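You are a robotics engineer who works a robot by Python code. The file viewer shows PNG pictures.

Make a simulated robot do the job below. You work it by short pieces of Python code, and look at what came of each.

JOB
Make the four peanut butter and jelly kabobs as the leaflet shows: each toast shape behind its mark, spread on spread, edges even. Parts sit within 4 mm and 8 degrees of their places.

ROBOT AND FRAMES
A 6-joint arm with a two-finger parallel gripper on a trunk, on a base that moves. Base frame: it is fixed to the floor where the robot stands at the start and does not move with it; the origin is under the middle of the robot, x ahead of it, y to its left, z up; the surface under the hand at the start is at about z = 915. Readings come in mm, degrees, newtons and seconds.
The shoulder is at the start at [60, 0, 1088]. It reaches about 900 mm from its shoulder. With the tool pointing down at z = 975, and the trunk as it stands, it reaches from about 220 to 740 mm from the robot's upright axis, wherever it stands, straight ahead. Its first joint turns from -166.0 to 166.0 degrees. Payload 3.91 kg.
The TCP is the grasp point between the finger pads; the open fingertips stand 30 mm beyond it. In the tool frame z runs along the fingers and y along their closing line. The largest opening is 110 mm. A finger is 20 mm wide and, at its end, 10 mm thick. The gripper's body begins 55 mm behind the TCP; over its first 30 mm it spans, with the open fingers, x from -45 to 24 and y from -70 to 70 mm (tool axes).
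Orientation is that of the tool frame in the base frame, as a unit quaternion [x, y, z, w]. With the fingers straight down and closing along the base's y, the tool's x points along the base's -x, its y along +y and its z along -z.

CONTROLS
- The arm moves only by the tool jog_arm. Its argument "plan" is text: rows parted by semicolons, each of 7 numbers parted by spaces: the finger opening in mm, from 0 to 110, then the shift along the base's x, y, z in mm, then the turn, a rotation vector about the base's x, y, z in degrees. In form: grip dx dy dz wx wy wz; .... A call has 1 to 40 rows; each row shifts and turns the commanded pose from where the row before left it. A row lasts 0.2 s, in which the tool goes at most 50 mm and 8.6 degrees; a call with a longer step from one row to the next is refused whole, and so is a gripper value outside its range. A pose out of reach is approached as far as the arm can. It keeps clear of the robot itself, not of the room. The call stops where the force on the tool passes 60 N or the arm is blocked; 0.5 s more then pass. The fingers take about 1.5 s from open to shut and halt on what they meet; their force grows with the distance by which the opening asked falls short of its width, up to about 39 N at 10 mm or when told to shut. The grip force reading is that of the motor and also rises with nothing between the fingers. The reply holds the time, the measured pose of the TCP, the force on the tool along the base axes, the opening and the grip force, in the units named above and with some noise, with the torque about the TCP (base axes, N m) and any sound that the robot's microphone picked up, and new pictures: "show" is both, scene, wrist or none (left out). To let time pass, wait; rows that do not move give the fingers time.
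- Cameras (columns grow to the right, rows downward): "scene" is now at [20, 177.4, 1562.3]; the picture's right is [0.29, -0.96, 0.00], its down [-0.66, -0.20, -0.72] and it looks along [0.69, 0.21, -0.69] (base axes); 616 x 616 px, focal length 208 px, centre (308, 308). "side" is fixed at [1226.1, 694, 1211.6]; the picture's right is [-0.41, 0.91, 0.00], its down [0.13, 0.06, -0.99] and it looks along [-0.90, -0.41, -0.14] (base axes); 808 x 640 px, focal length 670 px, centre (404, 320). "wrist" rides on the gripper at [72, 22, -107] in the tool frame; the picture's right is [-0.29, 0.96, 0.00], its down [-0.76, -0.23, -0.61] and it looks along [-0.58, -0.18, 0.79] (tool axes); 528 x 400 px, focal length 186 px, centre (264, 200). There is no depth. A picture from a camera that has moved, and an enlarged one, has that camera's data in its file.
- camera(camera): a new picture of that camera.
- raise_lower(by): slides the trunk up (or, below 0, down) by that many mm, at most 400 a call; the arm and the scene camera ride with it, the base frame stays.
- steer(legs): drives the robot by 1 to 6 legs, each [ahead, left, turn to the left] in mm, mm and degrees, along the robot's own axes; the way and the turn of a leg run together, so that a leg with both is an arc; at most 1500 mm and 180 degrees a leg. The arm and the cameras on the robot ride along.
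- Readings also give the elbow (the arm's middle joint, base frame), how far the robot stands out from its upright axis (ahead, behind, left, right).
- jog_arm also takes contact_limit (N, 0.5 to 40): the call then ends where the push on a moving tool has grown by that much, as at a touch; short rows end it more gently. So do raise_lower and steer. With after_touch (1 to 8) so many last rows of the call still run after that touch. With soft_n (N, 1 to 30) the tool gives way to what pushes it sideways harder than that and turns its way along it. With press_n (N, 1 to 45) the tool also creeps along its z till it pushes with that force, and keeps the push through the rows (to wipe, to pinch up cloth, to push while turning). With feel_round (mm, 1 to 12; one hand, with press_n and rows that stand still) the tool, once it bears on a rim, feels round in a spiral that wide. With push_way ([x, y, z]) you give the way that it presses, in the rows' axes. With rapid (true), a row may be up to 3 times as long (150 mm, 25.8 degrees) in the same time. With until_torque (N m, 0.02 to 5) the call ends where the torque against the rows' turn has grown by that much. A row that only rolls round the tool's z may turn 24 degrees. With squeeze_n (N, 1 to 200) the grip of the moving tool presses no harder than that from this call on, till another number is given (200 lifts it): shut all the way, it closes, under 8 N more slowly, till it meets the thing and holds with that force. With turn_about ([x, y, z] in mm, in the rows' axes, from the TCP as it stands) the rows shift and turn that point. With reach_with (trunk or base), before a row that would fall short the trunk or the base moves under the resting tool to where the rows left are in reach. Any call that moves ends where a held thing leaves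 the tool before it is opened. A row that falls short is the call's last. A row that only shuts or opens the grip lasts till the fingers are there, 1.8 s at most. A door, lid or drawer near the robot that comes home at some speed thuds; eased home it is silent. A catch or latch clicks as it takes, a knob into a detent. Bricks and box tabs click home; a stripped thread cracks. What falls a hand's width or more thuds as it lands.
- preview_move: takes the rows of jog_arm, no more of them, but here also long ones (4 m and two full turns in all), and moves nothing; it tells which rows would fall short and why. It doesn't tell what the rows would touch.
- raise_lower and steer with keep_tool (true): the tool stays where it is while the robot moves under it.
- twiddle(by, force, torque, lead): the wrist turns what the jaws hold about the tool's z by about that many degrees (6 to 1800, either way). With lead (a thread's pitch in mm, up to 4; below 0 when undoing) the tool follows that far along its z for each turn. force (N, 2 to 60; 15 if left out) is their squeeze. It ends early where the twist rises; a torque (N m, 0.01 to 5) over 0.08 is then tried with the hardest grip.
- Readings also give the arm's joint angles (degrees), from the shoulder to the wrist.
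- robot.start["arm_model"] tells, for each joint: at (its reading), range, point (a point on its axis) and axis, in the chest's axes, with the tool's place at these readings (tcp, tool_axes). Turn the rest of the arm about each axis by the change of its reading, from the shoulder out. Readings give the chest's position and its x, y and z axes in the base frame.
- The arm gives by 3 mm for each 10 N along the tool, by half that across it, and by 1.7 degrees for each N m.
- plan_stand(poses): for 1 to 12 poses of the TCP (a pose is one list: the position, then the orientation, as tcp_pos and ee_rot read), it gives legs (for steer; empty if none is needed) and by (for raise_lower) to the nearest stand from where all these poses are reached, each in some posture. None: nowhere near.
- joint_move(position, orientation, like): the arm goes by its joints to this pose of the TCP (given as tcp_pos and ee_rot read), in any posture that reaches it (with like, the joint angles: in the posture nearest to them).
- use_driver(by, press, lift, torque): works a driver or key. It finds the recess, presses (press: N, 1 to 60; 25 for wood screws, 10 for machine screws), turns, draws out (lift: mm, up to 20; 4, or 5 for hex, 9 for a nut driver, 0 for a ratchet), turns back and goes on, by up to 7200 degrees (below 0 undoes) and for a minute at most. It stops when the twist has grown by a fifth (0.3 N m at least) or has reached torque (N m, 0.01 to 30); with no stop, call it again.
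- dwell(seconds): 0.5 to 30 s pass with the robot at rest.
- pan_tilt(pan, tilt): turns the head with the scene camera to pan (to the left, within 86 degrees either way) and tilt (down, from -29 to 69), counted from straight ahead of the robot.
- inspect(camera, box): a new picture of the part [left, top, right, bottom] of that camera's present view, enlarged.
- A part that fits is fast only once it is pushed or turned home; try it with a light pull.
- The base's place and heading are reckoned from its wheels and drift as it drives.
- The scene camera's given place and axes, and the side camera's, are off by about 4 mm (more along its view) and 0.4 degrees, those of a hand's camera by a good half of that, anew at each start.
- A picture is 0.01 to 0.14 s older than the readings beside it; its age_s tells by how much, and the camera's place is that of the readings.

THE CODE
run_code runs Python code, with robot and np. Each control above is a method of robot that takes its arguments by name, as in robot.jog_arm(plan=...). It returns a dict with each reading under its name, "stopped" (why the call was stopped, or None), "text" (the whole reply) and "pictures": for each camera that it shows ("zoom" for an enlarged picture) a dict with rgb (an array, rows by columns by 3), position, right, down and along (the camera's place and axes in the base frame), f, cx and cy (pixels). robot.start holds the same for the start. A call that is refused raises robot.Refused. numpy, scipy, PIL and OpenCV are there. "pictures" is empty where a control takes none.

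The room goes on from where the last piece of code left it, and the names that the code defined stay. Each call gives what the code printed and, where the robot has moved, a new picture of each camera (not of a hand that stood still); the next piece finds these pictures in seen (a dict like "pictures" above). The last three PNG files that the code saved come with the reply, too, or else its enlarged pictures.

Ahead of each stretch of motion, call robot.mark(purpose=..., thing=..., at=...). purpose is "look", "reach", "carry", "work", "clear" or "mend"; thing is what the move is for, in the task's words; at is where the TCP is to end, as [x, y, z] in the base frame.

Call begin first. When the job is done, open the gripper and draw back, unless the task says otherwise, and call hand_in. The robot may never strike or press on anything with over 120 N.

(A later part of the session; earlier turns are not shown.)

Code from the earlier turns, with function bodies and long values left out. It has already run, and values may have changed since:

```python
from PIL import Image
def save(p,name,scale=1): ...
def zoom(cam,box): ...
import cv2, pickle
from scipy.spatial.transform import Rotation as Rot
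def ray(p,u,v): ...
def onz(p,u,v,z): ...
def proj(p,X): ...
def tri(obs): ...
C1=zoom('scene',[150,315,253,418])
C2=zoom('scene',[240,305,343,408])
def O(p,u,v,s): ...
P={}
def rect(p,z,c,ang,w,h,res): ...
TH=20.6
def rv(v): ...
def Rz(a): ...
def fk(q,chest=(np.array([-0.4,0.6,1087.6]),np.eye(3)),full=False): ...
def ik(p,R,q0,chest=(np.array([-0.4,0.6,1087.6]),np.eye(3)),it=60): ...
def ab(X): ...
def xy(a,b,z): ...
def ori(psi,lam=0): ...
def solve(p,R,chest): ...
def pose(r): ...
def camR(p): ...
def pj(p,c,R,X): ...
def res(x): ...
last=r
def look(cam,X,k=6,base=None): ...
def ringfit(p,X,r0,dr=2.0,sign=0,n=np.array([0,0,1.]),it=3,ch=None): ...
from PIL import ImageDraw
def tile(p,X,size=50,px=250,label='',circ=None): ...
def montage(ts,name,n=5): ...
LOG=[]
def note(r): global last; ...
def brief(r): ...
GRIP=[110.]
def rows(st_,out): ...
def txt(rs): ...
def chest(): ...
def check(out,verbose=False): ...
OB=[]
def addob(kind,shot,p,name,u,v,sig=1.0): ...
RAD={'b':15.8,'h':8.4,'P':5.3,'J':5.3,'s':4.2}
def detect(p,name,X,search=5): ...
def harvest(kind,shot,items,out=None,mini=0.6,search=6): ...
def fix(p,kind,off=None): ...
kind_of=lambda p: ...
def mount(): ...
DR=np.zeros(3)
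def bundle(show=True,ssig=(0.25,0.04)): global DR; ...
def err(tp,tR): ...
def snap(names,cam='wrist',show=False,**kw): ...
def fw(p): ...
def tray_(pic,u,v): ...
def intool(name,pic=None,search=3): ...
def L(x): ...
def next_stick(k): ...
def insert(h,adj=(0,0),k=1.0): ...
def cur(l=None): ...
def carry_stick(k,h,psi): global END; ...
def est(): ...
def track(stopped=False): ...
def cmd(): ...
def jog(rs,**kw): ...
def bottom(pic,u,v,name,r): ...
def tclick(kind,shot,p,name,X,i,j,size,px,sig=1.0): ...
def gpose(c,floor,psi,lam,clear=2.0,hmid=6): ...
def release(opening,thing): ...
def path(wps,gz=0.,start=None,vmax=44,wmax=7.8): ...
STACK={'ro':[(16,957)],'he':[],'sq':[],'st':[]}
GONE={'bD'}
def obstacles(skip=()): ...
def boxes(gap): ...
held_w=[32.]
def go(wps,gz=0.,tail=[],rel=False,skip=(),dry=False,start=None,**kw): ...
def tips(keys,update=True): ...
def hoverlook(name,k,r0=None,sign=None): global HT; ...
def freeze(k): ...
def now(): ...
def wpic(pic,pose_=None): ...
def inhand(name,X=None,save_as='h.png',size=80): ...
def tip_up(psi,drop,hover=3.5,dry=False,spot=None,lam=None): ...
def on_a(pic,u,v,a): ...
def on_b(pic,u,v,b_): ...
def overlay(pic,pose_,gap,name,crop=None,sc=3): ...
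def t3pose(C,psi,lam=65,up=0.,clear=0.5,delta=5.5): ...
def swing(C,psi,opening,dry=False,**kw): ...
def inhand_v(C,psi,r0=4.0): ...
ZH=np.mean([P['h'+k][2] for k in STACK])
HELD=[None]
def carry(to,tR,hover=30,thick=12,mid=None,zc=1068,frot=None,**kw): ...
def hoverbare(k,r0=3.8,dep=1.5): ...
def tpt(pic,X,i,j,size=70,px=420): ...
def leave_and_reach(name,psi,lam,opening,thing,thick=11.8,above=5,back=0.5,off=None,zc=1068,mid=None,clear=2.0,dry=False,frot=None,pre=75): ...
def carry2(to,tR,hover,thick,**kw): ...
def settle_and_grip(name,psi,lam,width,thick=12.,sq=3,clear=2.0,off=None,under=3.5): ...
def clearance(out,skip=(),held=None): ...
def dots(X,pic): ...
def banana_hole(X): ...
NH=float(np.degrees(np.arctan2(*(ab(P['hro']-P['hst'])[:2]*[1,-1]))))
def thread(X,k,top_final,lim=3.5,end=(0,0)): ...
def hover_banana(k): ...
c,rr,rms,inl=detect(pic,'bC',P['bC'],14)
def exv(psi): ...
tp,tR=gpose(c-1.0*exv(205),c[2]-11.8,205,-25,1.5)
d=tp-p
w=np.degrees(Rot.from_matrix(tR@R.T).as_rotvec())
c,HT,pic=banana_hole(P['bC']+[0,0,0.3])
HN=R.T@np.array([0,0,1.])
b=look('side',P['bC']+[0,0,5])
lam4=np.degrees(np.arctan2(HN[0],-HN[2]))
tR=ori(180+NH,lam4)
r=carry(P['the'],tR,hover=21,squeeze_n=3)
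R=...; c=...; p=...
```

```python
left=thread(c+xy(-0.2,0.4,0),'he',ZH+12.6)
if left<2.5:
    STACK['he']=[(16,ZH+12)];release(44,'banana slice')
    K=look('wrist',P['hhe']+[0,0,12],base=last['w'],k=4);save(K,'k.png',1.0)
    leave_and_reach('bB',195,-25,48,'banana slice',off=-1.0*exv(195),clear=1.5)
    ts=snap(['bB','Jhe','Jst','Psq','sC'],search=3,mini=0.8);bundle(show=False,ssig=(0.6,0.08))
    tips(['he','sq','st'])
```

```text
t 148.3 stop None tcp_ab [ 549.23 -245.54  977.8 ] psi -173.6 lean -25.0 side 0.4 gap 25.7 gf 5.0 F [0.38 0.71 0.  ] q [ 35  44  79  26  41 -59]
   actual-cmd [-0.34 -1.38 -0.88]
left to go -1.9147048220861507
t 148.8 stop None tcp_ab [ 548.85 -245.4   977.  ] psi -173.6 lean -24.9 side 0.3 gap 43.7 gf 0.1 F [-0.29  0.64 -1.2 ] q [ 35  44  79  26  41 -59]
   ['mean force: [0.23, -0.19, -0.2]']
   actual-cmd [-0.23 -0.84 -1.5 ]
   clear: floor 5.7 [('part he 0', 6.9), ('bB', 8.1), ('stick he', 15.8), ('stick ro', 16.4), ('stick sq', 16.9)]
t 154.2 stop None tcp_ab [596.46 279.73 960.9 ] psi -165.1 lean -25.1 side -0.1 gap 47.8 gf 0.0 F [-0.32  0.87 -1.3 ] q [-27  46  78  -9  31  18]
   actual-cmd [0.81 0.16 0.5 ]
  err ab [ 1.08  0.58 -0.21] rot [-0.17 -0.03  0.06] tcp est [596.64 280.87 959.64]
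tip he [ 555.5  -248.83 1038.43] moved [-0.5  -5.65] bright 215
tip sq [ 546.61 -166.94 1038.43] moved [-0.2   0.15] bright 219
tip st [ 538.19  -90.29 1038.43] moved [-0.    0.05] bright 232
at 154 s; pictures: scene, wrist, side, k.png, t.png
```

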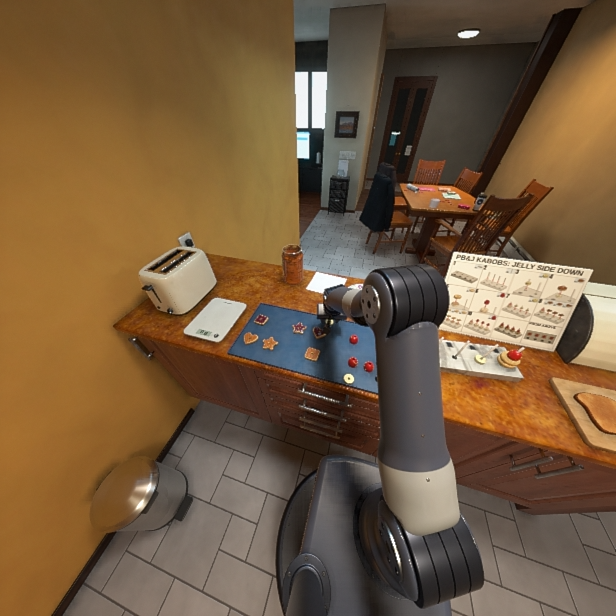

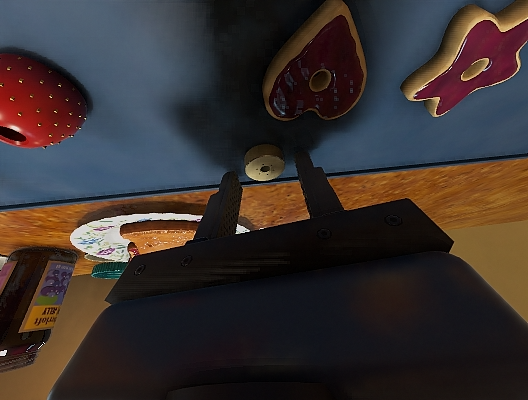

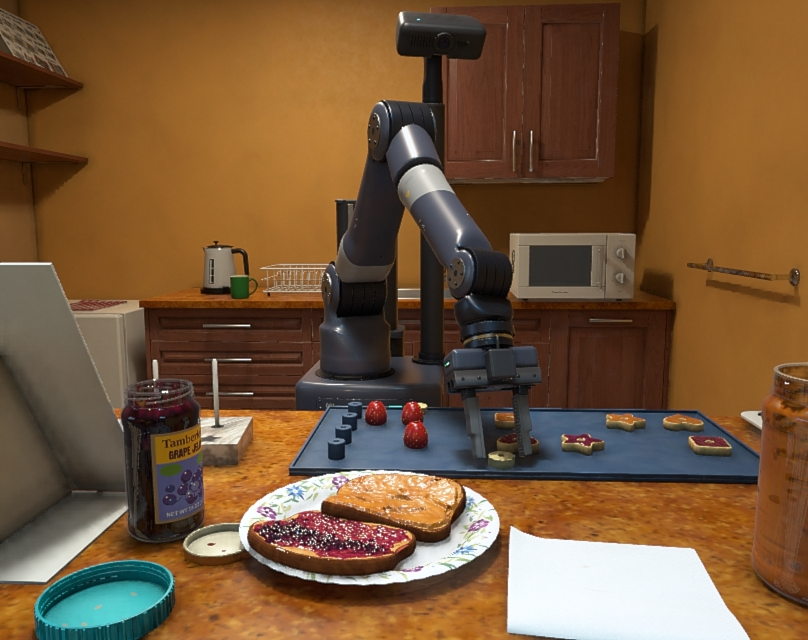

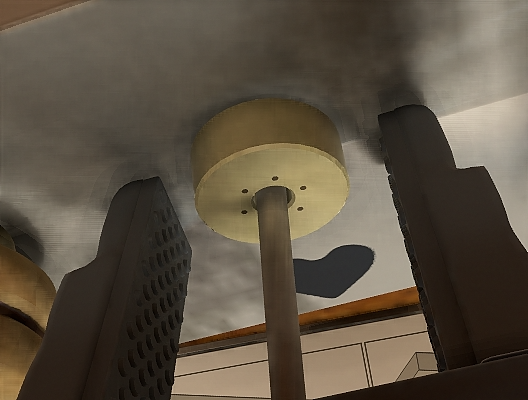

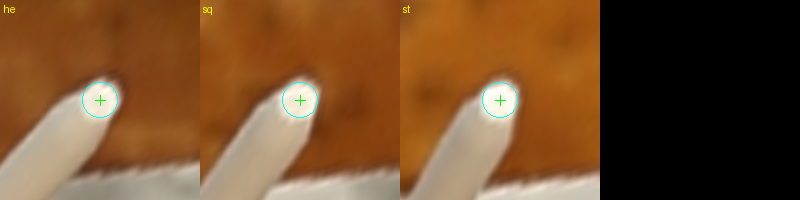

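```python
def settle_and_grip(name,psi,lam,width,thick=11.8,sq=3,clear=2.0,off=None):
    pic=wpic(look('wrist',P[name],base=last['w']));c,rr,rms,inl=detect(pic,name,P[name],3)
    if inl<0.6 or abs(rr-RAD[name[0]])>0.6: c=P[name];print('using the stored place')
    cc=c if off is None else c+off
    tp,tR=gpose(cc,P[name][2]-thick,psi,lam,clear);p,R=now();d=tp-p;print('correction',ab(d),rr,inl)
    w=np.degrees(Rot.from_matrix(tR@R.T).as_rotvec());g=GRIP[0];held_w[0]=width
    return jog([[g-(g-width-7)/2,*(d*0.6),*(w*0.6)],[width+7,*(d*0.4),*(w*0.4)],[0,0,0,0,0,0,0]],squeeze_n=sq)
def do_banana(name,psi,k,thing):
    global HT,HN
    settle_and_grip(name,psi,-25,32,sq=3.5,clear=1.5,off=-1.0*exv(psi))
    c,HT,pic=banana_hole(P[name]+[0,0,0.3]);p,R=now();HN=R.T@np.array([0,0,1.]);GONE.add(name);freeze(name)
    cz=(p+R@[10,0,30])[2]-(P[name][2]-11.8);print('corner z-floor',cz)
    assert last['finger_gap']<28 and cz<3.2
    HELD[0]=(HT-6*HN,HN,16,6);tR=ori(180+NH,np.degrees(np.arctan2(HN[0],-HN[2])))
    robot.mark(purpose='carry',thing=thing,at=L(P['h'+k]+[0,0,12]-tR@HT))
    r=carry(P['t'+k],tR,hover=21)
    if not r['stopped']: return hover_banana(k)
c,pw=do_banana('bB',195,'sq','banana slice onto the square kabob')
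```

```text
correction [-0.89  0.27 -4.64] 15.96 0.87
t 155.6 stop None tcp_ab [595.69 280.23 954.6 ] psi -165.1 lean -25.0 side -0.0 gap 30.4 gf 3.6 F [-0.63  0.88  0.9 ] q [-27  47  78  -9  31  18]
   actual-cmd [0.88 0.02 0.04]
banana hole tool [ 3.19  0.55 21.69]
corner z-floor 1.689823433638253
Traceback (most recent call last):
  File "code70", line 18, in <module>
    c,pw=do_banana('bB',195,'sq','banana slice onto the square kabob')
         ~~~~~~~~~^^^^^^^^^^^^^^^^^^^^^^^^^^^^^^^^^^^^^^^^^^^^^^^^^^^^
  File "code70", line 13, in do_banana
    assert last['finger_gap']<28 and cz<3.2
           ^^^^^^^^^^^^^^^^^^^^^^^^^^^^^^^^
AssertionError
at 156 s; pictures: scene, wrist, side, 449_zoom.png, 452_zoom.png
```

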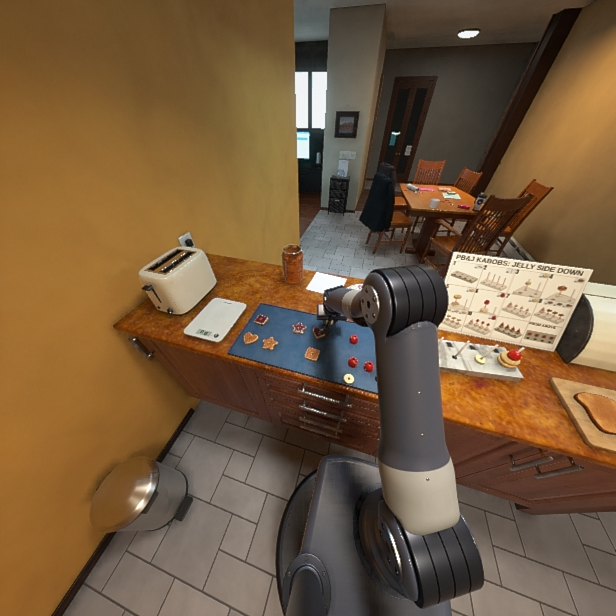

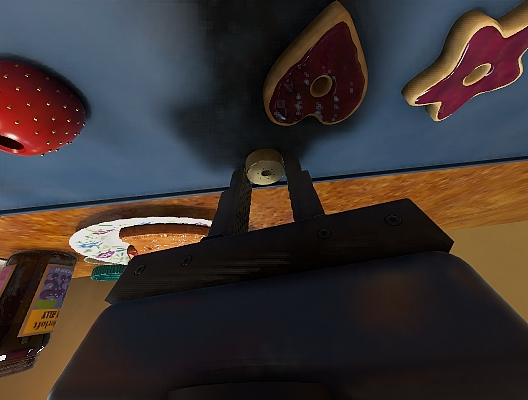

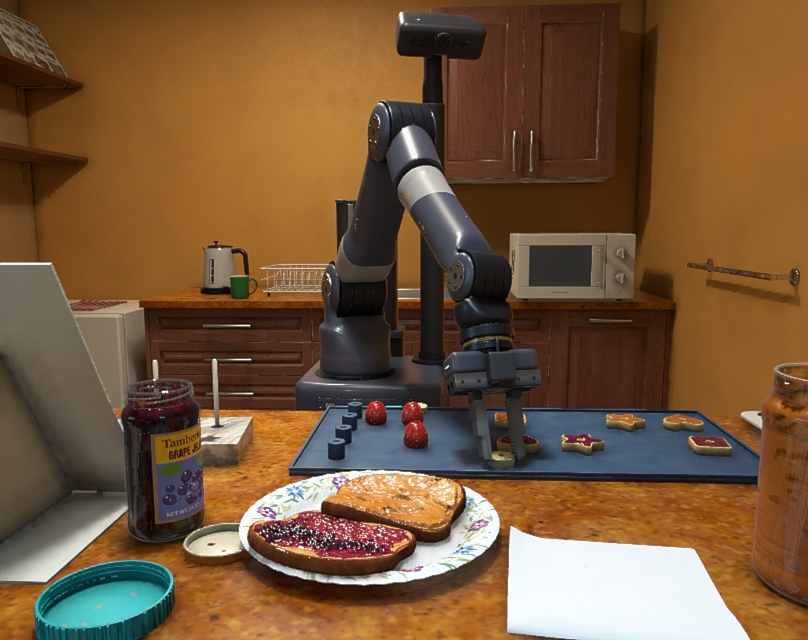

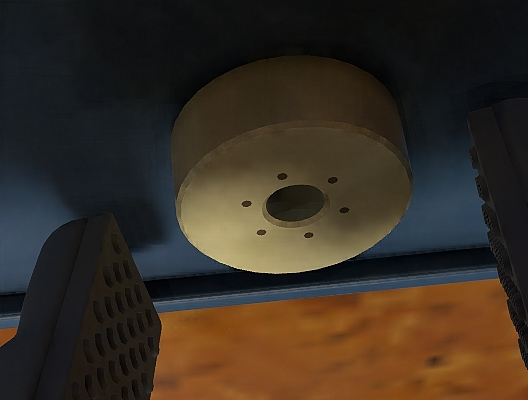

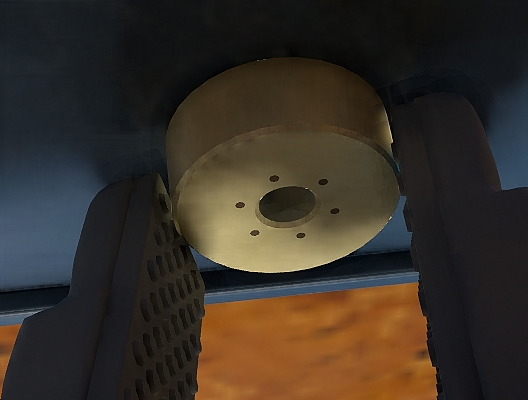

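```python
jog([[0,0,0,0,0,0,0]],squeeze_n=5)
c,HT,pic=banana_hole(P['bB']+[0,0,0.3])
def carry_banana(k,thing):
    HELD[0]=(HT-6*HN,HN,16,6);tR=ori(180+NH,np.degrees(np.arctan2(HN[0],-HN[2])))
    robot.mark(purpose='carry',thing=thing,at=L(P['h'+k]+[0,0,12]-tR@HT))
    r=carry(P['t'+k],tR,hover=21)
    if not r['stopped']: return hover_banana(k)
res_=carry_banana('sq','banana slice onto the square kabob')
```

```text
t 156.7 stop None tcp_ab [595.78 280.2  954.6 ] psi -165.1 lean -25.1 side -0.1 gap 26.2 gf 15.1 F [0.39 0.18 0.6 ] q [-27  47  78 -10  31  19]
   ['mean force: [-0.09, 0.16, 0.15]']
   actual-cmd [0.59 0.05 0.09]
seeds found 7
banana hole tool [ 2.3   0.37 22.2 ]
   clear: floor 14.2 [('held/stick sq', 21.0), ('stick sq', 25.5), ('Jhe', 27.1), ('held/Jhe', 27.5), ('held/stick st', 31.7)]
t 160.9 stop None tcp_ab [ 542.47 -168.86 1092.2 ] psi -173.2 lean -25.1 side -0.0 gap 25.4 gf 5.3 F [ 0.15 -0.16  0.4 ] q [ 28  28  83  18  50 -45]
   actual-cmd [ 1.83 -0.32 -0.46]
  err ab [ 1.78 -0.1  -1.34] rot [-0.05 -0.1   0.05] tcp est [ 541.2  -168.26 1091.19]
seeds found 8
banana hole tool [ 2.3   0.37 22.2 ]
tip-hole [ -2.46   0.41 -32.18]
at 161 s; pictures: scene, wrist, side, m.png
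```

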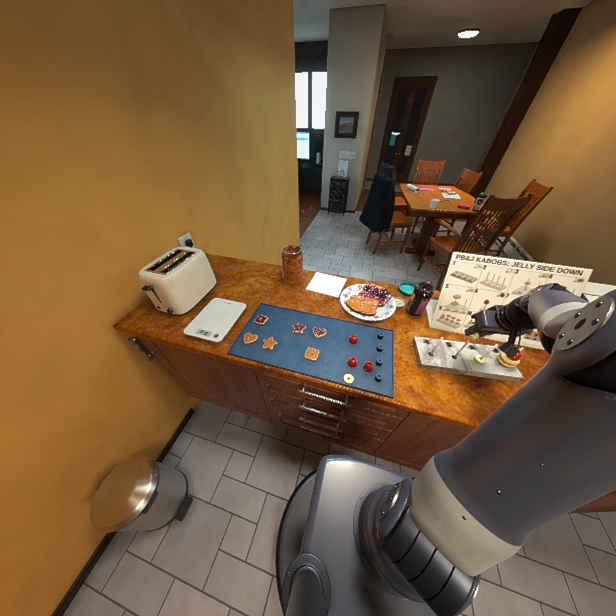

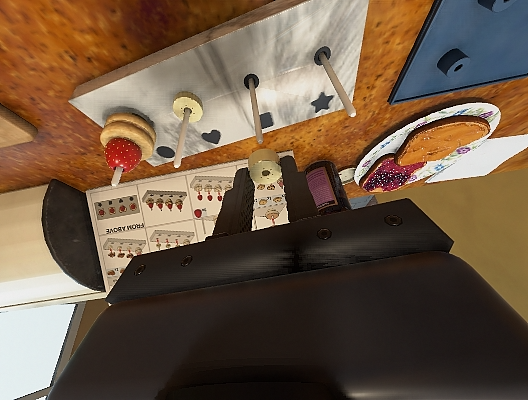

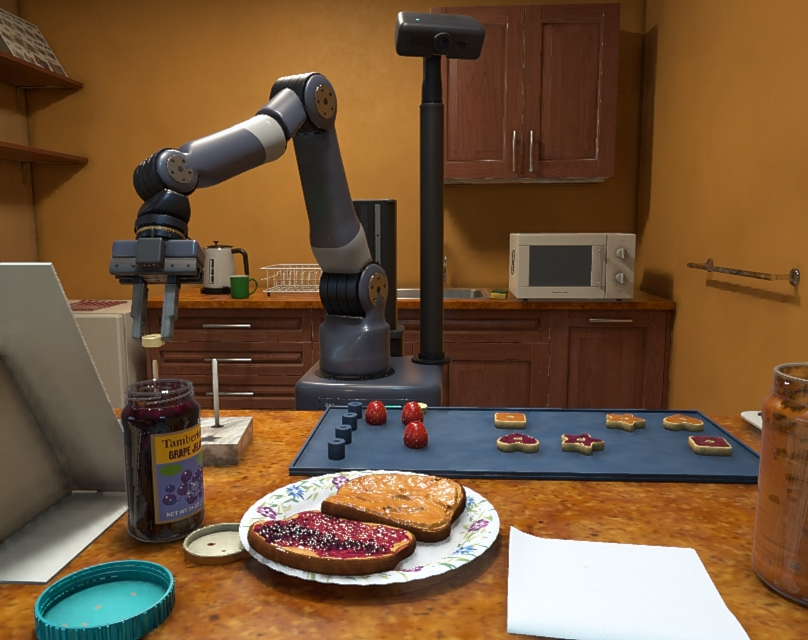

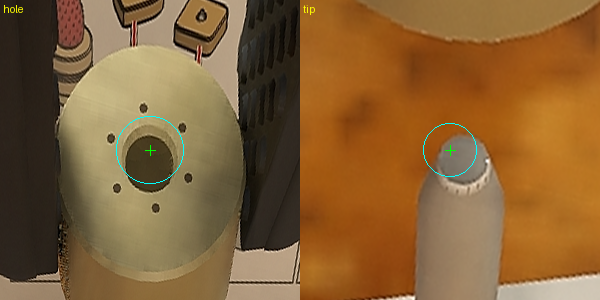

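```python
c,pw=res_
left=thread(c+xy(-0.6,0.7,0),'sq',ZH+12.9)
if left<2.5:
    STACK['sq']=[(16,ZH+12)];HELD[0]=None;release(44,'banana slice')
    K=look('wrist',P['hsq']+[0,0,12],base=last['w'],k=4);save(K,'k.png',1.0)
    leave_and_reach('bA',184,-23,48,'banana slice',off=-1.0*exv(184),clear=1.5,dry=True)
```

```text
t 166.4 stop None tcp_ab [ 538.79 -167.58  981.8 ] psi -173.2 lean -25.1 side -0.0 gap 25.4 gf 5.3 F [ 0.18 -0.39 -0.3 ] q [ 28  37  91  26  34 -54]
   actual-cmd [-0.2   0.61  0.37]
left to go 0.9328155693131066
t 167.2 stop None tcp_ab [ 538.55 -167.92  982.3 ] psi -173.2 lean -25.1 side -0.0 gap 44.2 gf 0.1 F [1.07 0.56 0.2 ] q [ 28  37  91  26  34 -54]
   ['mean force: [-0.06, -0.27, -0.2]']
   actual-cmd [-0.36  0.35  0.49]
qmin [-31.   5.  89. -35.  17. -53.] qmax [ 29.  35. 125.  24.  48.  58.] maxstep [ 9.  5.  6.  7.  6. 14.]
   clear: floor 5.9 [('bA', 8.1), ('part sq 0', 8.7), ('stick sq', 18.7), ('stick st', 20.6), ('stick he', 22.2)]
rows 17
at 167 s; pictures: scene, wrist, side, k.png
```

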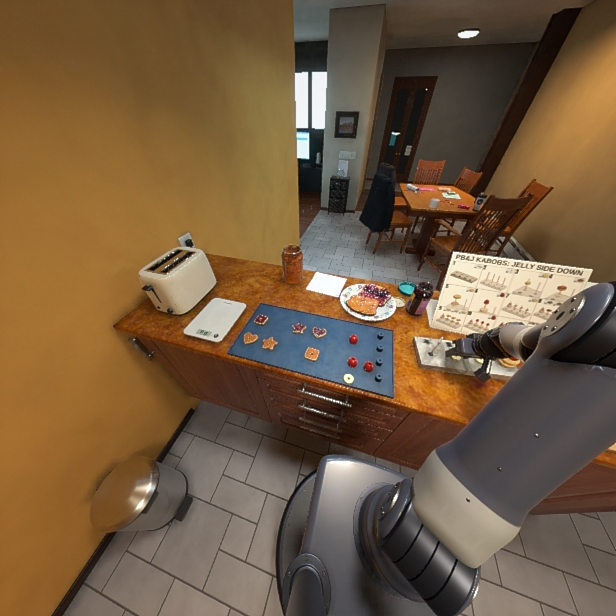

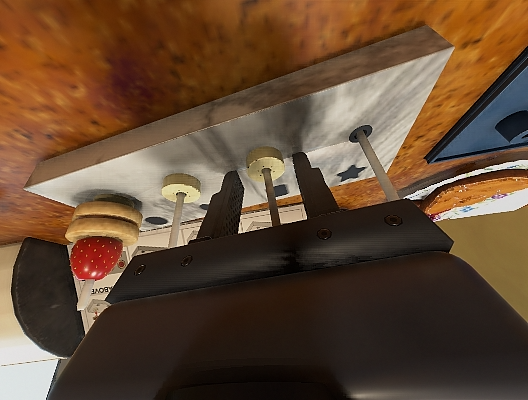

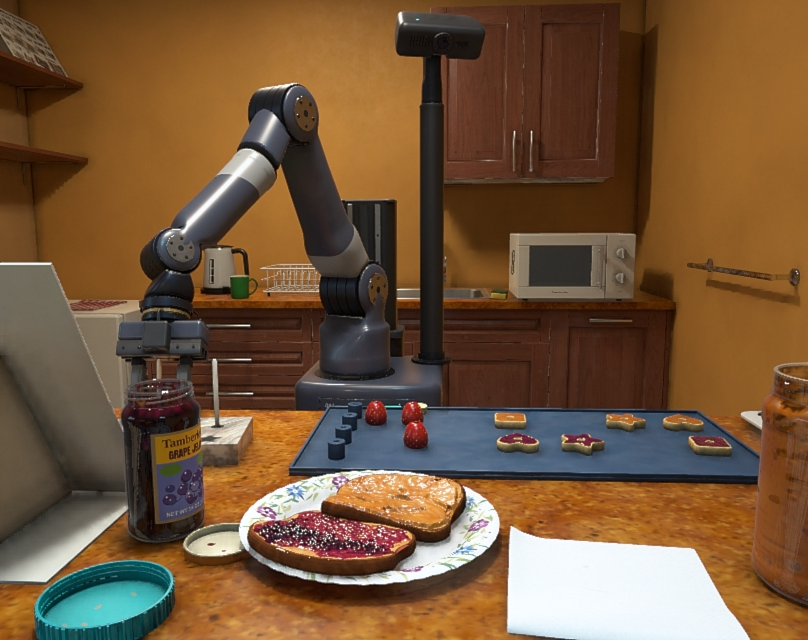

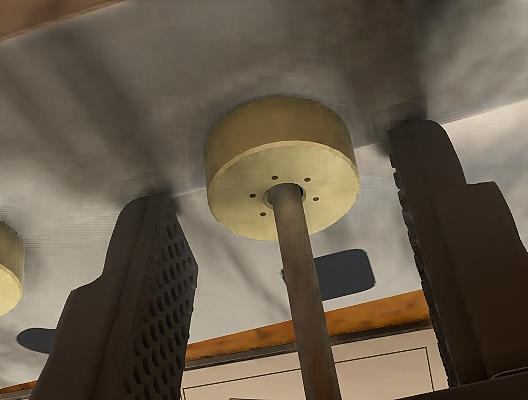

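```python
leave_and_reach('bA',186,-23,48,'banana slice',off=-1.0*exv(186),clear=1.5)
ts=snap(['bA','sA','sB','Psq'],search=3,mini=0.8)
OB[:]=[o for o in OB if not(o[0]=='w' and o[1]==len(LOG) and o[3][0]=='s')]
bundle(show=False,ssig=(0.6,0.08))
pic=wpic(look('wrist',P['bA'],base=last['w']));c,rr,rms,inl=detect(pic,'bA',P['bA'],3);print(ab(c-P['bA']),rr,inl)
if inl>0.7 and abs(rr-15.9)<0.5:
    settle_and_grip('bA',186,-23,32,sq=4.5,clear=1.5,off=-1.0*exv(186))
    c,HT,pic=banana_hole(P['bA']+[0,0,0.3]);p,R=now();HN=R.T@np.array([0,0,1.]);GONE.add('bA');freeze('bA')
    print('corner z-floor',(p+R@[10,0,30])[2]-(P['bA'][2]-11.8));Image.fromarray(tile(pic,c,50,400)).save('h.png')
```

```text
clear: floor 5.9 [('bA', 8.0), ('part sq 0', 8.7), ('stick sq', 18.7), ('stick st', 20.6), ('stick he', 22.2)]
t 171.1 stop None tcp_ab [367.91 170.77 960.2 ] psi -173.8 lean -22.8 side 0.1 gap 47.9 gf 0.1 F [ 0.66  0.61 -0.4 ] q [-30  20 126 -33  16  53]
   actual-cmd [-1.7   0.23 -0.09]
  err ab [-1.87  0.57 -0.4 ] rot [0.01 0.27 0.04] tcp est [368.13 171.48 959.79]
[ 0.02 -0.02  0.  ] 15.97 0.88
correction [ 1.52 -0.73 -5.03] 15.98 0.9
t 173.1 stop None tcp_ab [370.1  171.77 954.5 ] psi -174.2 lean -23.2 side -0.0 gap 29.2 gf 2.1 F [ 0.18 -0.39 -0.3 ] q [-30  21 126 -37  15  58]
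   actual-cmd [-0.68  0.85 -0.91]
seeds found 7
banana hole tool [ 2.23 -0.37 20.36]
corner z-floor 0.17278082880727652
at 173 s; pictures: scene, wrist, side, h.png
```

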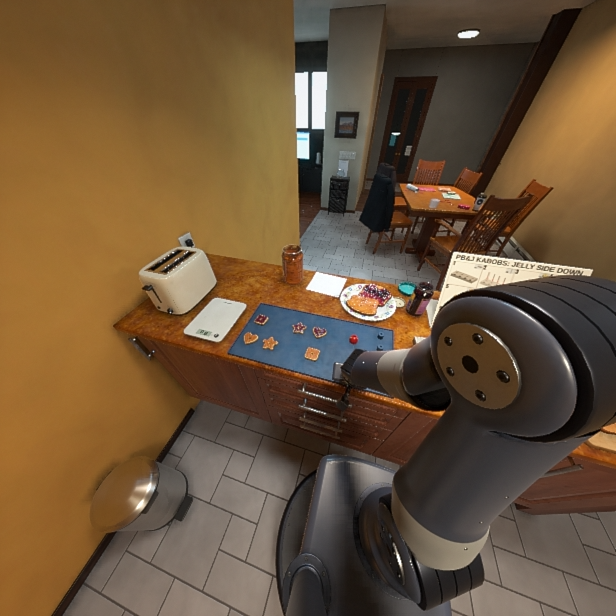

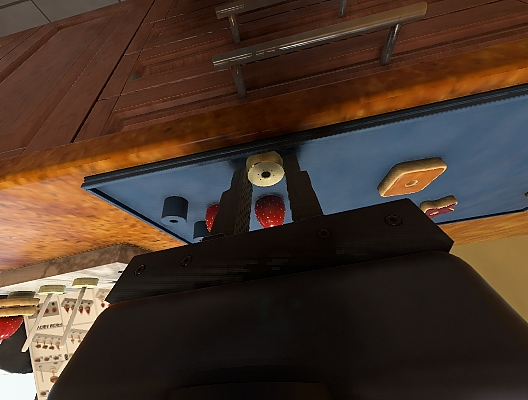

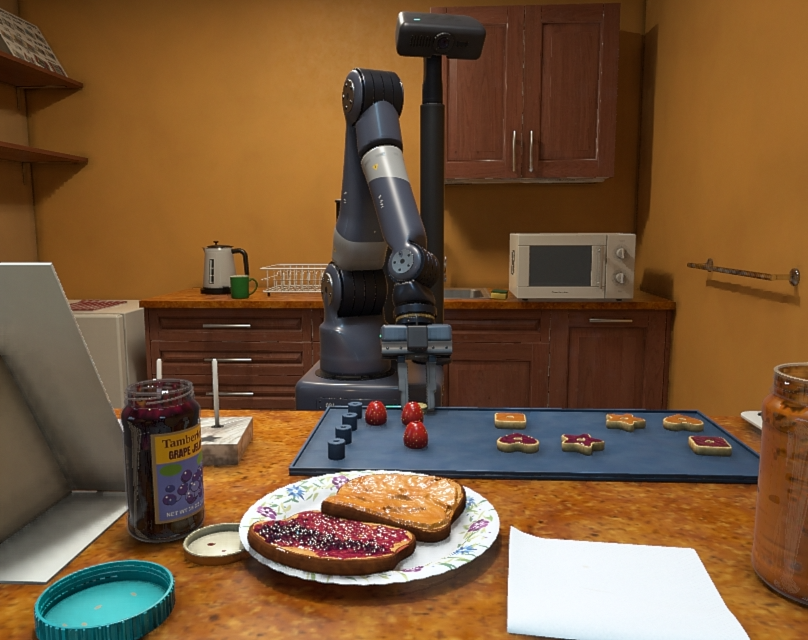

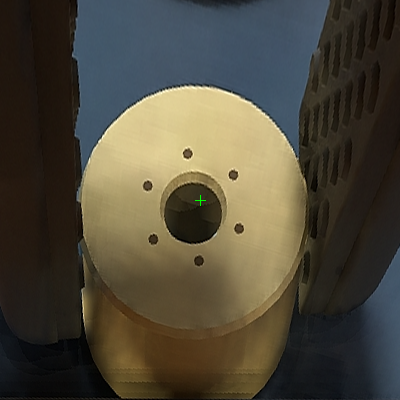

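```python
import itertools
def dots(X,pic):
    im=rect(pic,X[2],X,TH,24,24,0.06).astype(np.float32).sum(2);bg=cv2.medianBlur((im/3).astype(np.uint8),41).astype(np.float32)*3
    m=((im<bg*0.72)).astype(np.uint8);n,lab,stt,cen=cv2.connectedComponentsWithStats(m)
    c=np.array([cen[i] for i in range(1,n) if 80<stt[i,4]<900 and 3<np.hypot(*(cen[i]-199.5))*0.06<10.5])
    if not 6<=len(c)<=14: print('seeds found',len(c));return None
    def bad(s):
        q=c[list(s)]-c[list(s)].mean(0);return np.abs(np.linalg.norm(q[:,None]+q[None],axis=2).min(1)).max()+np.linalg.norm(q,axis=1).std()
    s=min(itertools.combinations(range(len(c)),6),key=bad);j,i=c[list(s)].mean(0);return X+xy((199.5-i)*.06,(199.5-j)*.06,0)
jog([[0,0,0,0,0,0,0]])
c,HT,pic=banana_hole(P['bA']+[0,0,0.3])
res_=carry_banana('st','banana slice onto the star kabob')
```

```text
t 174.6 stop None tcp_ab [370.15 171.32 954.3 ] psi -174.2 lean -23.2 side -0.1 gap 25.4 gf 5.1 F [-0.14 -0.37 -0.4 ] q [-30  21 126 -37  15  58]
   ['mean force: [-0.08, 0.3, 0.15]']
   actual-cmd [-0.53  0.29 -0.87]
banana hole tool [ 2.88  0.52 19.87]
   clear: floor 13.1 [('held/stick st', 21.0), ('stick st', 23.7), ('held/sB', 31.5), ('sB', 32.2), ('sA', 40.3)]
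t 178.3 stop None tcp_ab [ 533.22  -91.46 1091.1 ] psi -173.4 lean -23.1 side -0.0 gap 25.4 gf 5.3 F [-0.3   0.33 -0.2 ] q [ 18  23  89  13  48 -33]
   actual-cmd [ 0.64 -0.4   0.58]
  err ab [ 0.62 -0.48  1.26] rot [0.01 0.2  0.02] tcp est [ 533.72  -91.89 1092.08]
banana hole tool [ 2.78  0.51 19.91]
tip-hole [ -0.43   0.27 -33.76]
at 178 s; pictures: scene, wrist, side, m.png
```

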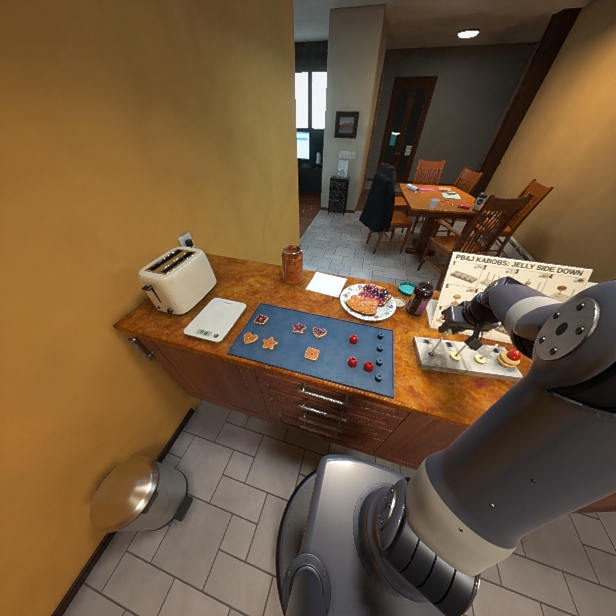

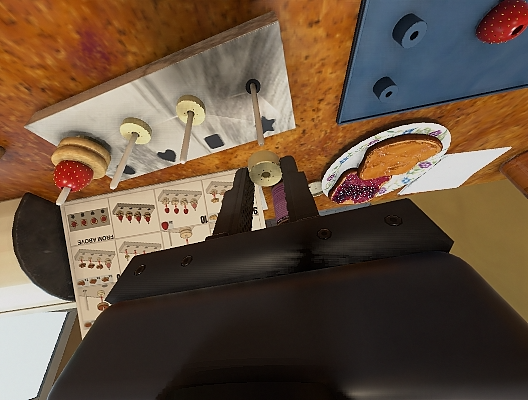

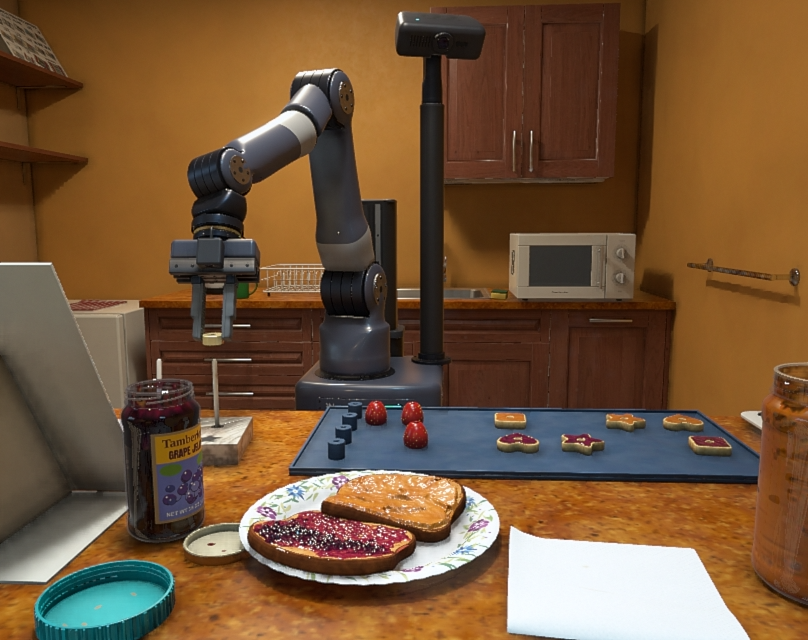

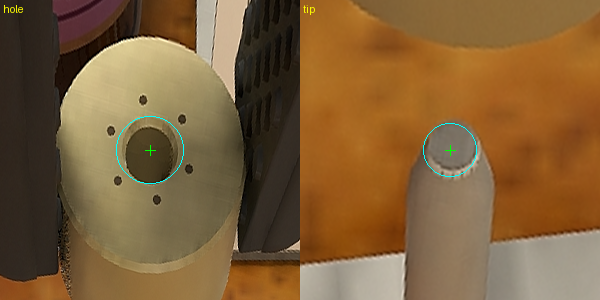

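```python
c,pw=res_
left=thread(c,'st',ZH+13.4)
assert left<2.5
STACK['st']=[(16,ZH+12)];HELD[0]=None;release(44,'banana slice')
def spread(pic,X,kind,size=70,res=0.15):
    im=rect(pic,X[2],X,TH,size,size,res).astype(np.float32);im=cv2.GaussianBlur(im,(0,0),1.5);R_,G_,B_=im[...,0],im[...,1],im[...,2]
    m=(G_<(0.63 if kind=='P' else 0.5)*R_)&(R_>B_)
    m=cv2.morphologyEx(m.astype(np.uint8),cv2.MORPH_CLOSE,np.ones((9,9),np.uint8));m=cv2.morphologyEx(m,cv2.MORPH_OPEN,np.ones((9,9),np.uint8))
    cs,_=cv2.findContours(m,cv2.RETR_EXTERNAL,cv2.CHAIN_APPROX_NONE);N=m.shape[0]
    c=max(cs,key=cv2.contourArea)[:,0,:].astype(float);return np.c_[(N/2-c[:,1]-.5)*res,(N/2-c[:,0]-.5)*res]
def radial(q):
    a=np.degrees(np.arctan2(q[:,1],q[:,0]))%360;r=np.hypot(*q.T);o=np.argsort(a);return np.interp(np.arange(360),a[o],r[o],period=360)
def heading(q,shape):
    r=radial(q);a=np.radians(np.arange(360))
    if shape=='he':
        ts=np.arange(-30,30,0.25);e=[np.abs(np.interp(t+np.arange(180),np.arange(360),r,period=360)-np.interp(t-np.arange(180),np.arange(360),r,period=360)).mean() for t in ts];return float(ts[np.argmin(e)])
    n=5 if shape=='st' else 4;z=(r*np.exp(1j*n*a)).sum()*(1 if n==5 else -1);return float(np.degrees(np.angle(z))/n)
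HEAD={};PROF={};T=[]
for k in ['Phe','Pst','Psq','Jhe','Jst','Jsq']:
    pic=fix(C2 if k in('Jhe','Psq') else C1,'c');X=Rz(DR[2])@P[k]+[DR[0],DR[1],0]
    q=spread(pic,X,k[0]);h=heading(q,k[1:]);HEAD[k]=h-DR[2];PROF[k]=np.roll(radial(q),-int(round(h)))
    im=Image.fromarray(rect(pic,X[2],X,TH,70,70,0.25));d=ImageDraw.Draw(im);d.line([(140-y*4,140-x*4) for x,y in q],fill=(0,255,0));T.append(np.array(im))
print(HEAD);montage(T,'m.png',6)
```

```text
t 183.6 stop None tcp_ab [531.52 -90.28 980.4 ] psi -173.4 lean -23.1 side -0.0 gap 25.4 gf 4.2 F [-0.55 -0.33  0.2 ] q [ 18  33  97  20  30 -41]
   actual-cmd [-0.46  1.04  1.15]
left to go 0.7185553242785545
t 184.6 stop None tcp_ab [531.84 -90.3  980.4 ] psi -173.3 lean -23.0 side -0.0 gap 44.4 gf 0.1 F [-0.32  0.01  0.5 ] q [ 18  33  97  20  30 -41]
   ['mean force: [0.13, -0.07, -0.01]']
   actual-cmd [0.01 0.78 1.04]
{'Phe': np.float64(-7.19947985839312), 'Pst': np.float64(4.860188026210341), 'Psq': np.float64(-5.195808818792585), 'Jhe': np.float64(-7.94947985839312), 'Jst': np.float64(10.806284027918355), 'Jsq': np.float64(-7.183296619421229)}
at 185 s; pictures: scene, wrist, side, m.png
```

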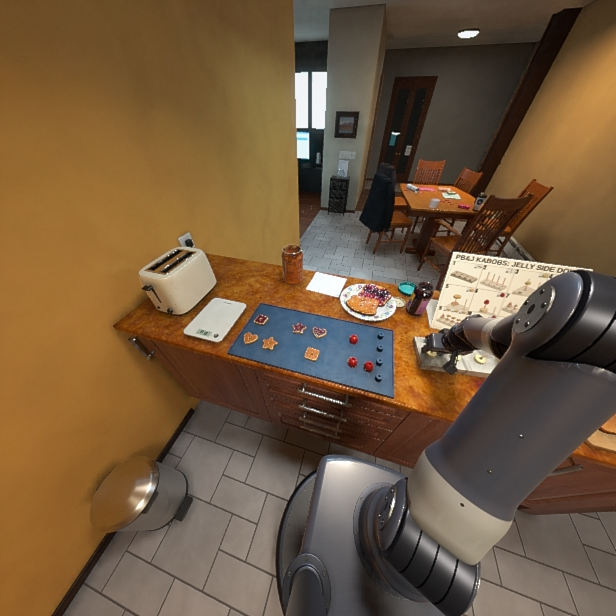

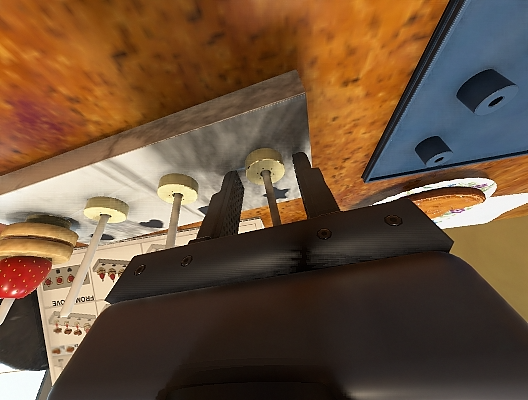

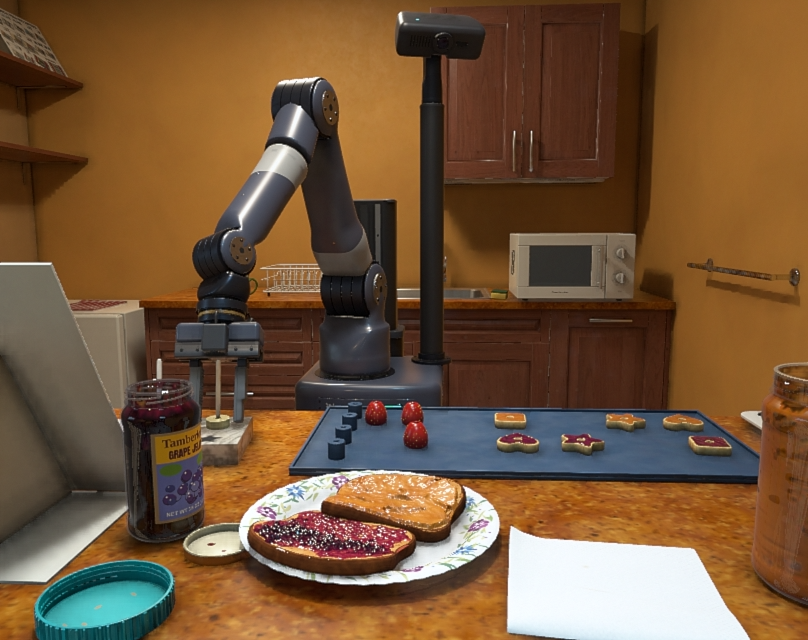

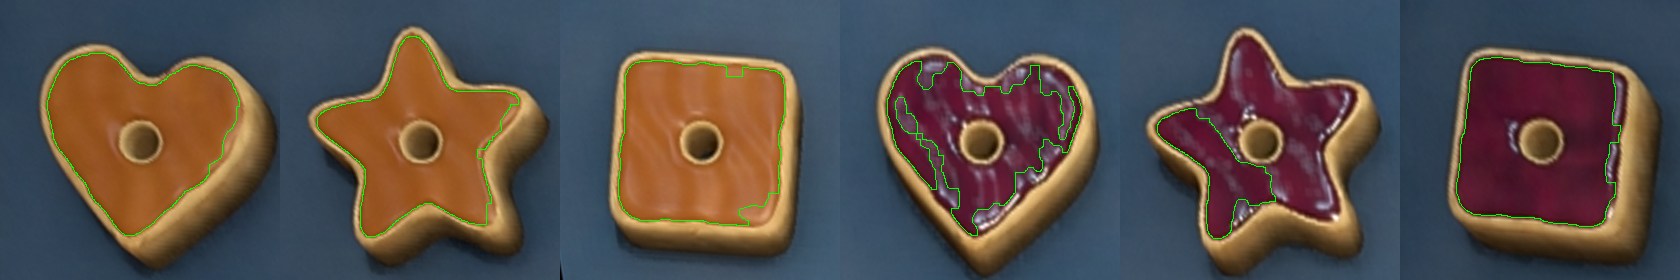

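```python
HEAD.update(Phe=-7.5,Pst=4.6,Psq=-4.,Jhe=-7.,Jst=10.3,Jsq=-7.1)
def reach_via(name,psi,lam,opening,thing,psis,off=None,above=5,clear=2.0,thick=12.2,dry=False,back=0.5,zc=1068,lam_mid=None,pre=70):
    """like leave_and_reach, but the hand's heading runs from psis[0] to psis[1] the given way round"""
    cc=P[name] if off is None else P[name]+off
    tp,tR=gpose(cc,P[name][2]-thick,psi,lam,clear);G=tp+24*tR[:,2]
    p,R=cmd();g0=p+24*R[:,2];h=zc-g0[2];t=R[:,2];l0=np.degrees(np.arcsin(R[2,0]))
    up=g0+[0,0,h]+(np.r_[t[:2],0]/t[2]*h*back);top=np.r_[G[:2],G[2]+pre];w=[dict(g=up,v=36,b=14,grip=GRIP[0])]
    for f in (0.34,0.67):
        g=up+(top-up)*f;g[2]=zc if ab(g)[1]<20 or f<0.5 else zc-20
        w.append(dict(g=g,R=ori(psis[0]+f*(psis[1]-psis[0]),l0+f*(lam-l0)),b=60,grip=GRIP[0]+f*(opening-GRIP[0]),w=8.3))
    w+=[dict(g=top,R=tR,b=20,grip=opening,w=8.3,**{'in':1}),dict(g=G+[0,0,above],v=28)]
    if not dry: robot.mark(purpose='reach',thing=thing,at=L(tp))
    r=go(w,gz=24,dry=dry)
    if not dry: err(tp+[0,0,above],tR)
def shape_look(name,X=None,guess=None,kind=None):
    X=P[name] if X is None else X
    pic=wpic(look('wrist',X,base=last['w'],k=3.5));c,rr,rms,inl=detect(pic,name,X,3)
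    im=Image.fromarray(rect(pic,c[2],c,TH,70,70,0.1));d=ImageDraw.Draw(im);h=HEAD[name] if guess is None else guess
    n={'st':5,'sq':4,'he':2}[name[1:]]
    for i in range(n):
        a=np.radians(h+360*i/n+(45 if n==4 else 0));d.line([(350,350),(350-330*np.sin(a),350-330*np.cos(a))],fill=(0,255,0))
    im.save('h.png');print('hole',ab(c),rr,inl);return c,pic
psi=HEAD['Phe']
reach_via('Phe',psi,0,68,'peanut butter heart',(186.7,360+psi),off=5*exv(psi),dry=True)
reach_via('Phe',psi,0,68,'peanut butter heart',(186.7,360+psi),off=5*exv(psi))
ts=snap(['Phe','Pst','Jsq','Jst','Psq'],search=3,mini=0.8);bundle(show=False,ssig=(0.6,0.08))
c,pic=shape_look('Phe');tips(['he','sq','st'])
```

```text
qmin [ -55.   18.   32.   -0.   32. -119.] qmax [ 19.  67.  97.  19.  85. -36.] maxstep [4. 5. 7. 2. 5. 5.]
   clear: floor 6.0 [('part st 0', 6.9), ('Phe', 7.0), ('Pst', 10.3), ('stick st', 15.6), ('stick sq', 16.5)]
rows 28
   clear: floor 6.0 [('part st 0', 6.9), ('Phe', 7.0), ('Pst', 10.3), ('stick st', 15.6), ('stick sq', 16.5)]
t 191.3 stop None tcp_ab [442.58 553.9  960.6 ] psi -7.5 lean 0.0 side 0.0 gap 67.3 gf 0.0 F [-0.54 -0.01  0.8 ] q [ -55   66   36    0   78 -119]
   actual-cmd [ 1.14 -0.56  1.56]
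  err ab [1.85 0.33 1.93] rot [-0.12 -0.07  0.18] tcp est [443.24 555.63 960.7 ]
hole [436.92 556.35 933.55] 5.35 1.0
tip he [ 555.5  -248.58 1038.43] moved [-0.    0.25] bright 220
tip sq [ 540.01 -163.69 1038.43] moved [-6.6   3.25] bright 227
tip st [ 539.09  -84.14 1038.43] moved [0.9  6.15] bright 226
at 191 s; pictures: scene, wrist, side, h.png, t.png
```

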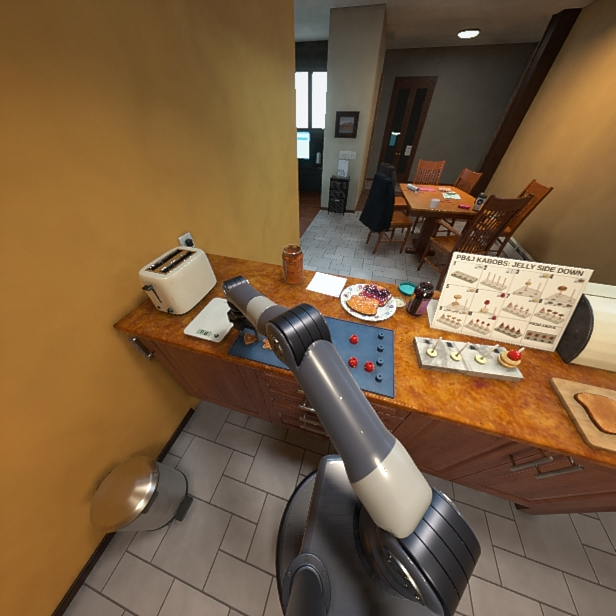

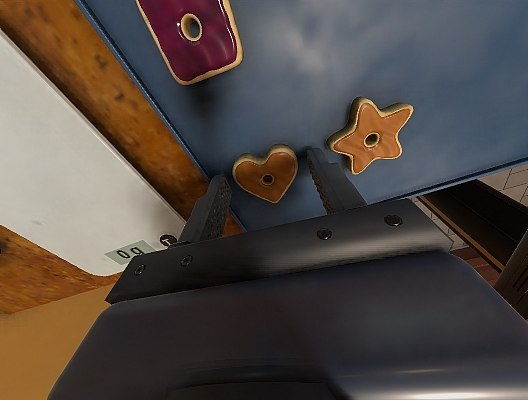

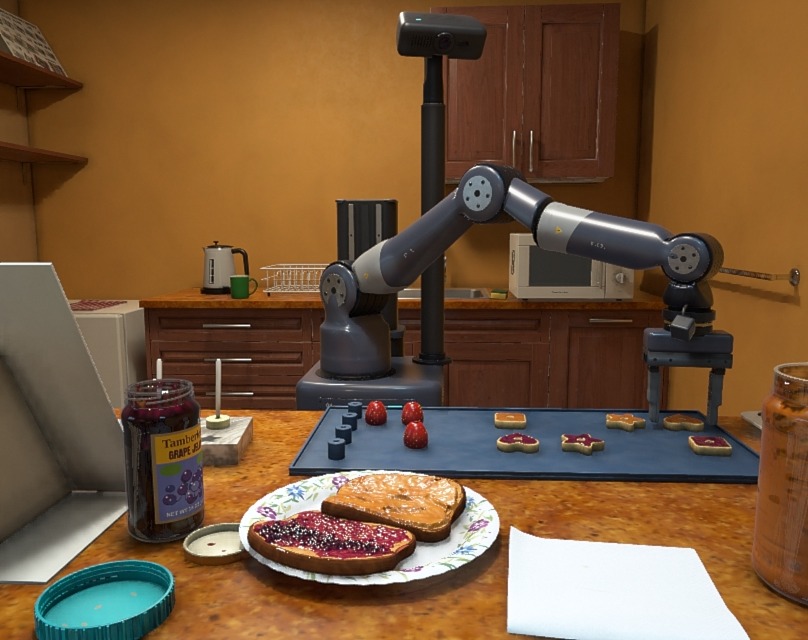

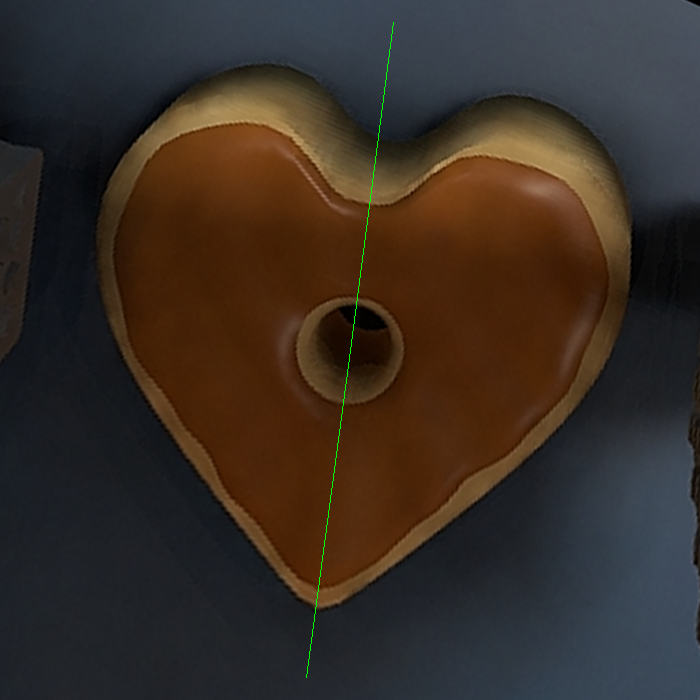

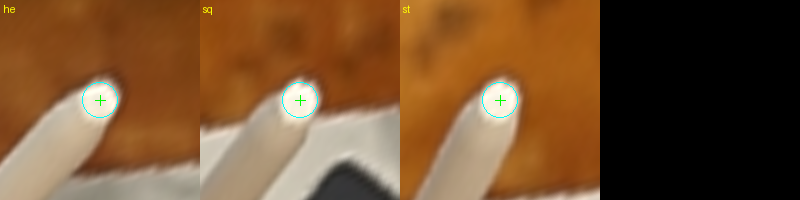

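```python
HEAD['Phe']=-6.9;psi=HEAD['Phe']
settle_and_grip('Phe',psi,0,53,thick=12.2,sq=3,off=5*exv(psi))
c,pic=shape_look('Phe');p,R=now();HT=R.T@(c-p);HN=R.T@np.array([0,0,1.]);print(HT);GONE.add('Phe');freeze('Phe')
def tool_psi(R):
    y=ab(R[:,1]);return (np.degrees(np.arctan2(y[1],y[0]))+90)%360
print('tool psi',tool_psi(R))
```

```text
correction [-0.41  0.29 -7.23] 5.34 1.0
t 193.7 stop None tcp_ab [441.73 554.75 953.6 ] psi -6.9 lean 0.0 side -0.1 gap 49.8 gf 11.0 F [-0.41 -0.81 -0.6 ] q [ -55   66   36    0   77 -119]
   actual-cmd [0.59 0.04 1.03]
hole [435.97 556.21 933.55] 5.19 1.0
[-6.2   0.23 19.84]
tool psi 353.0783298662757
at 194 s; pictures: scene, wrist, side, h.png
```

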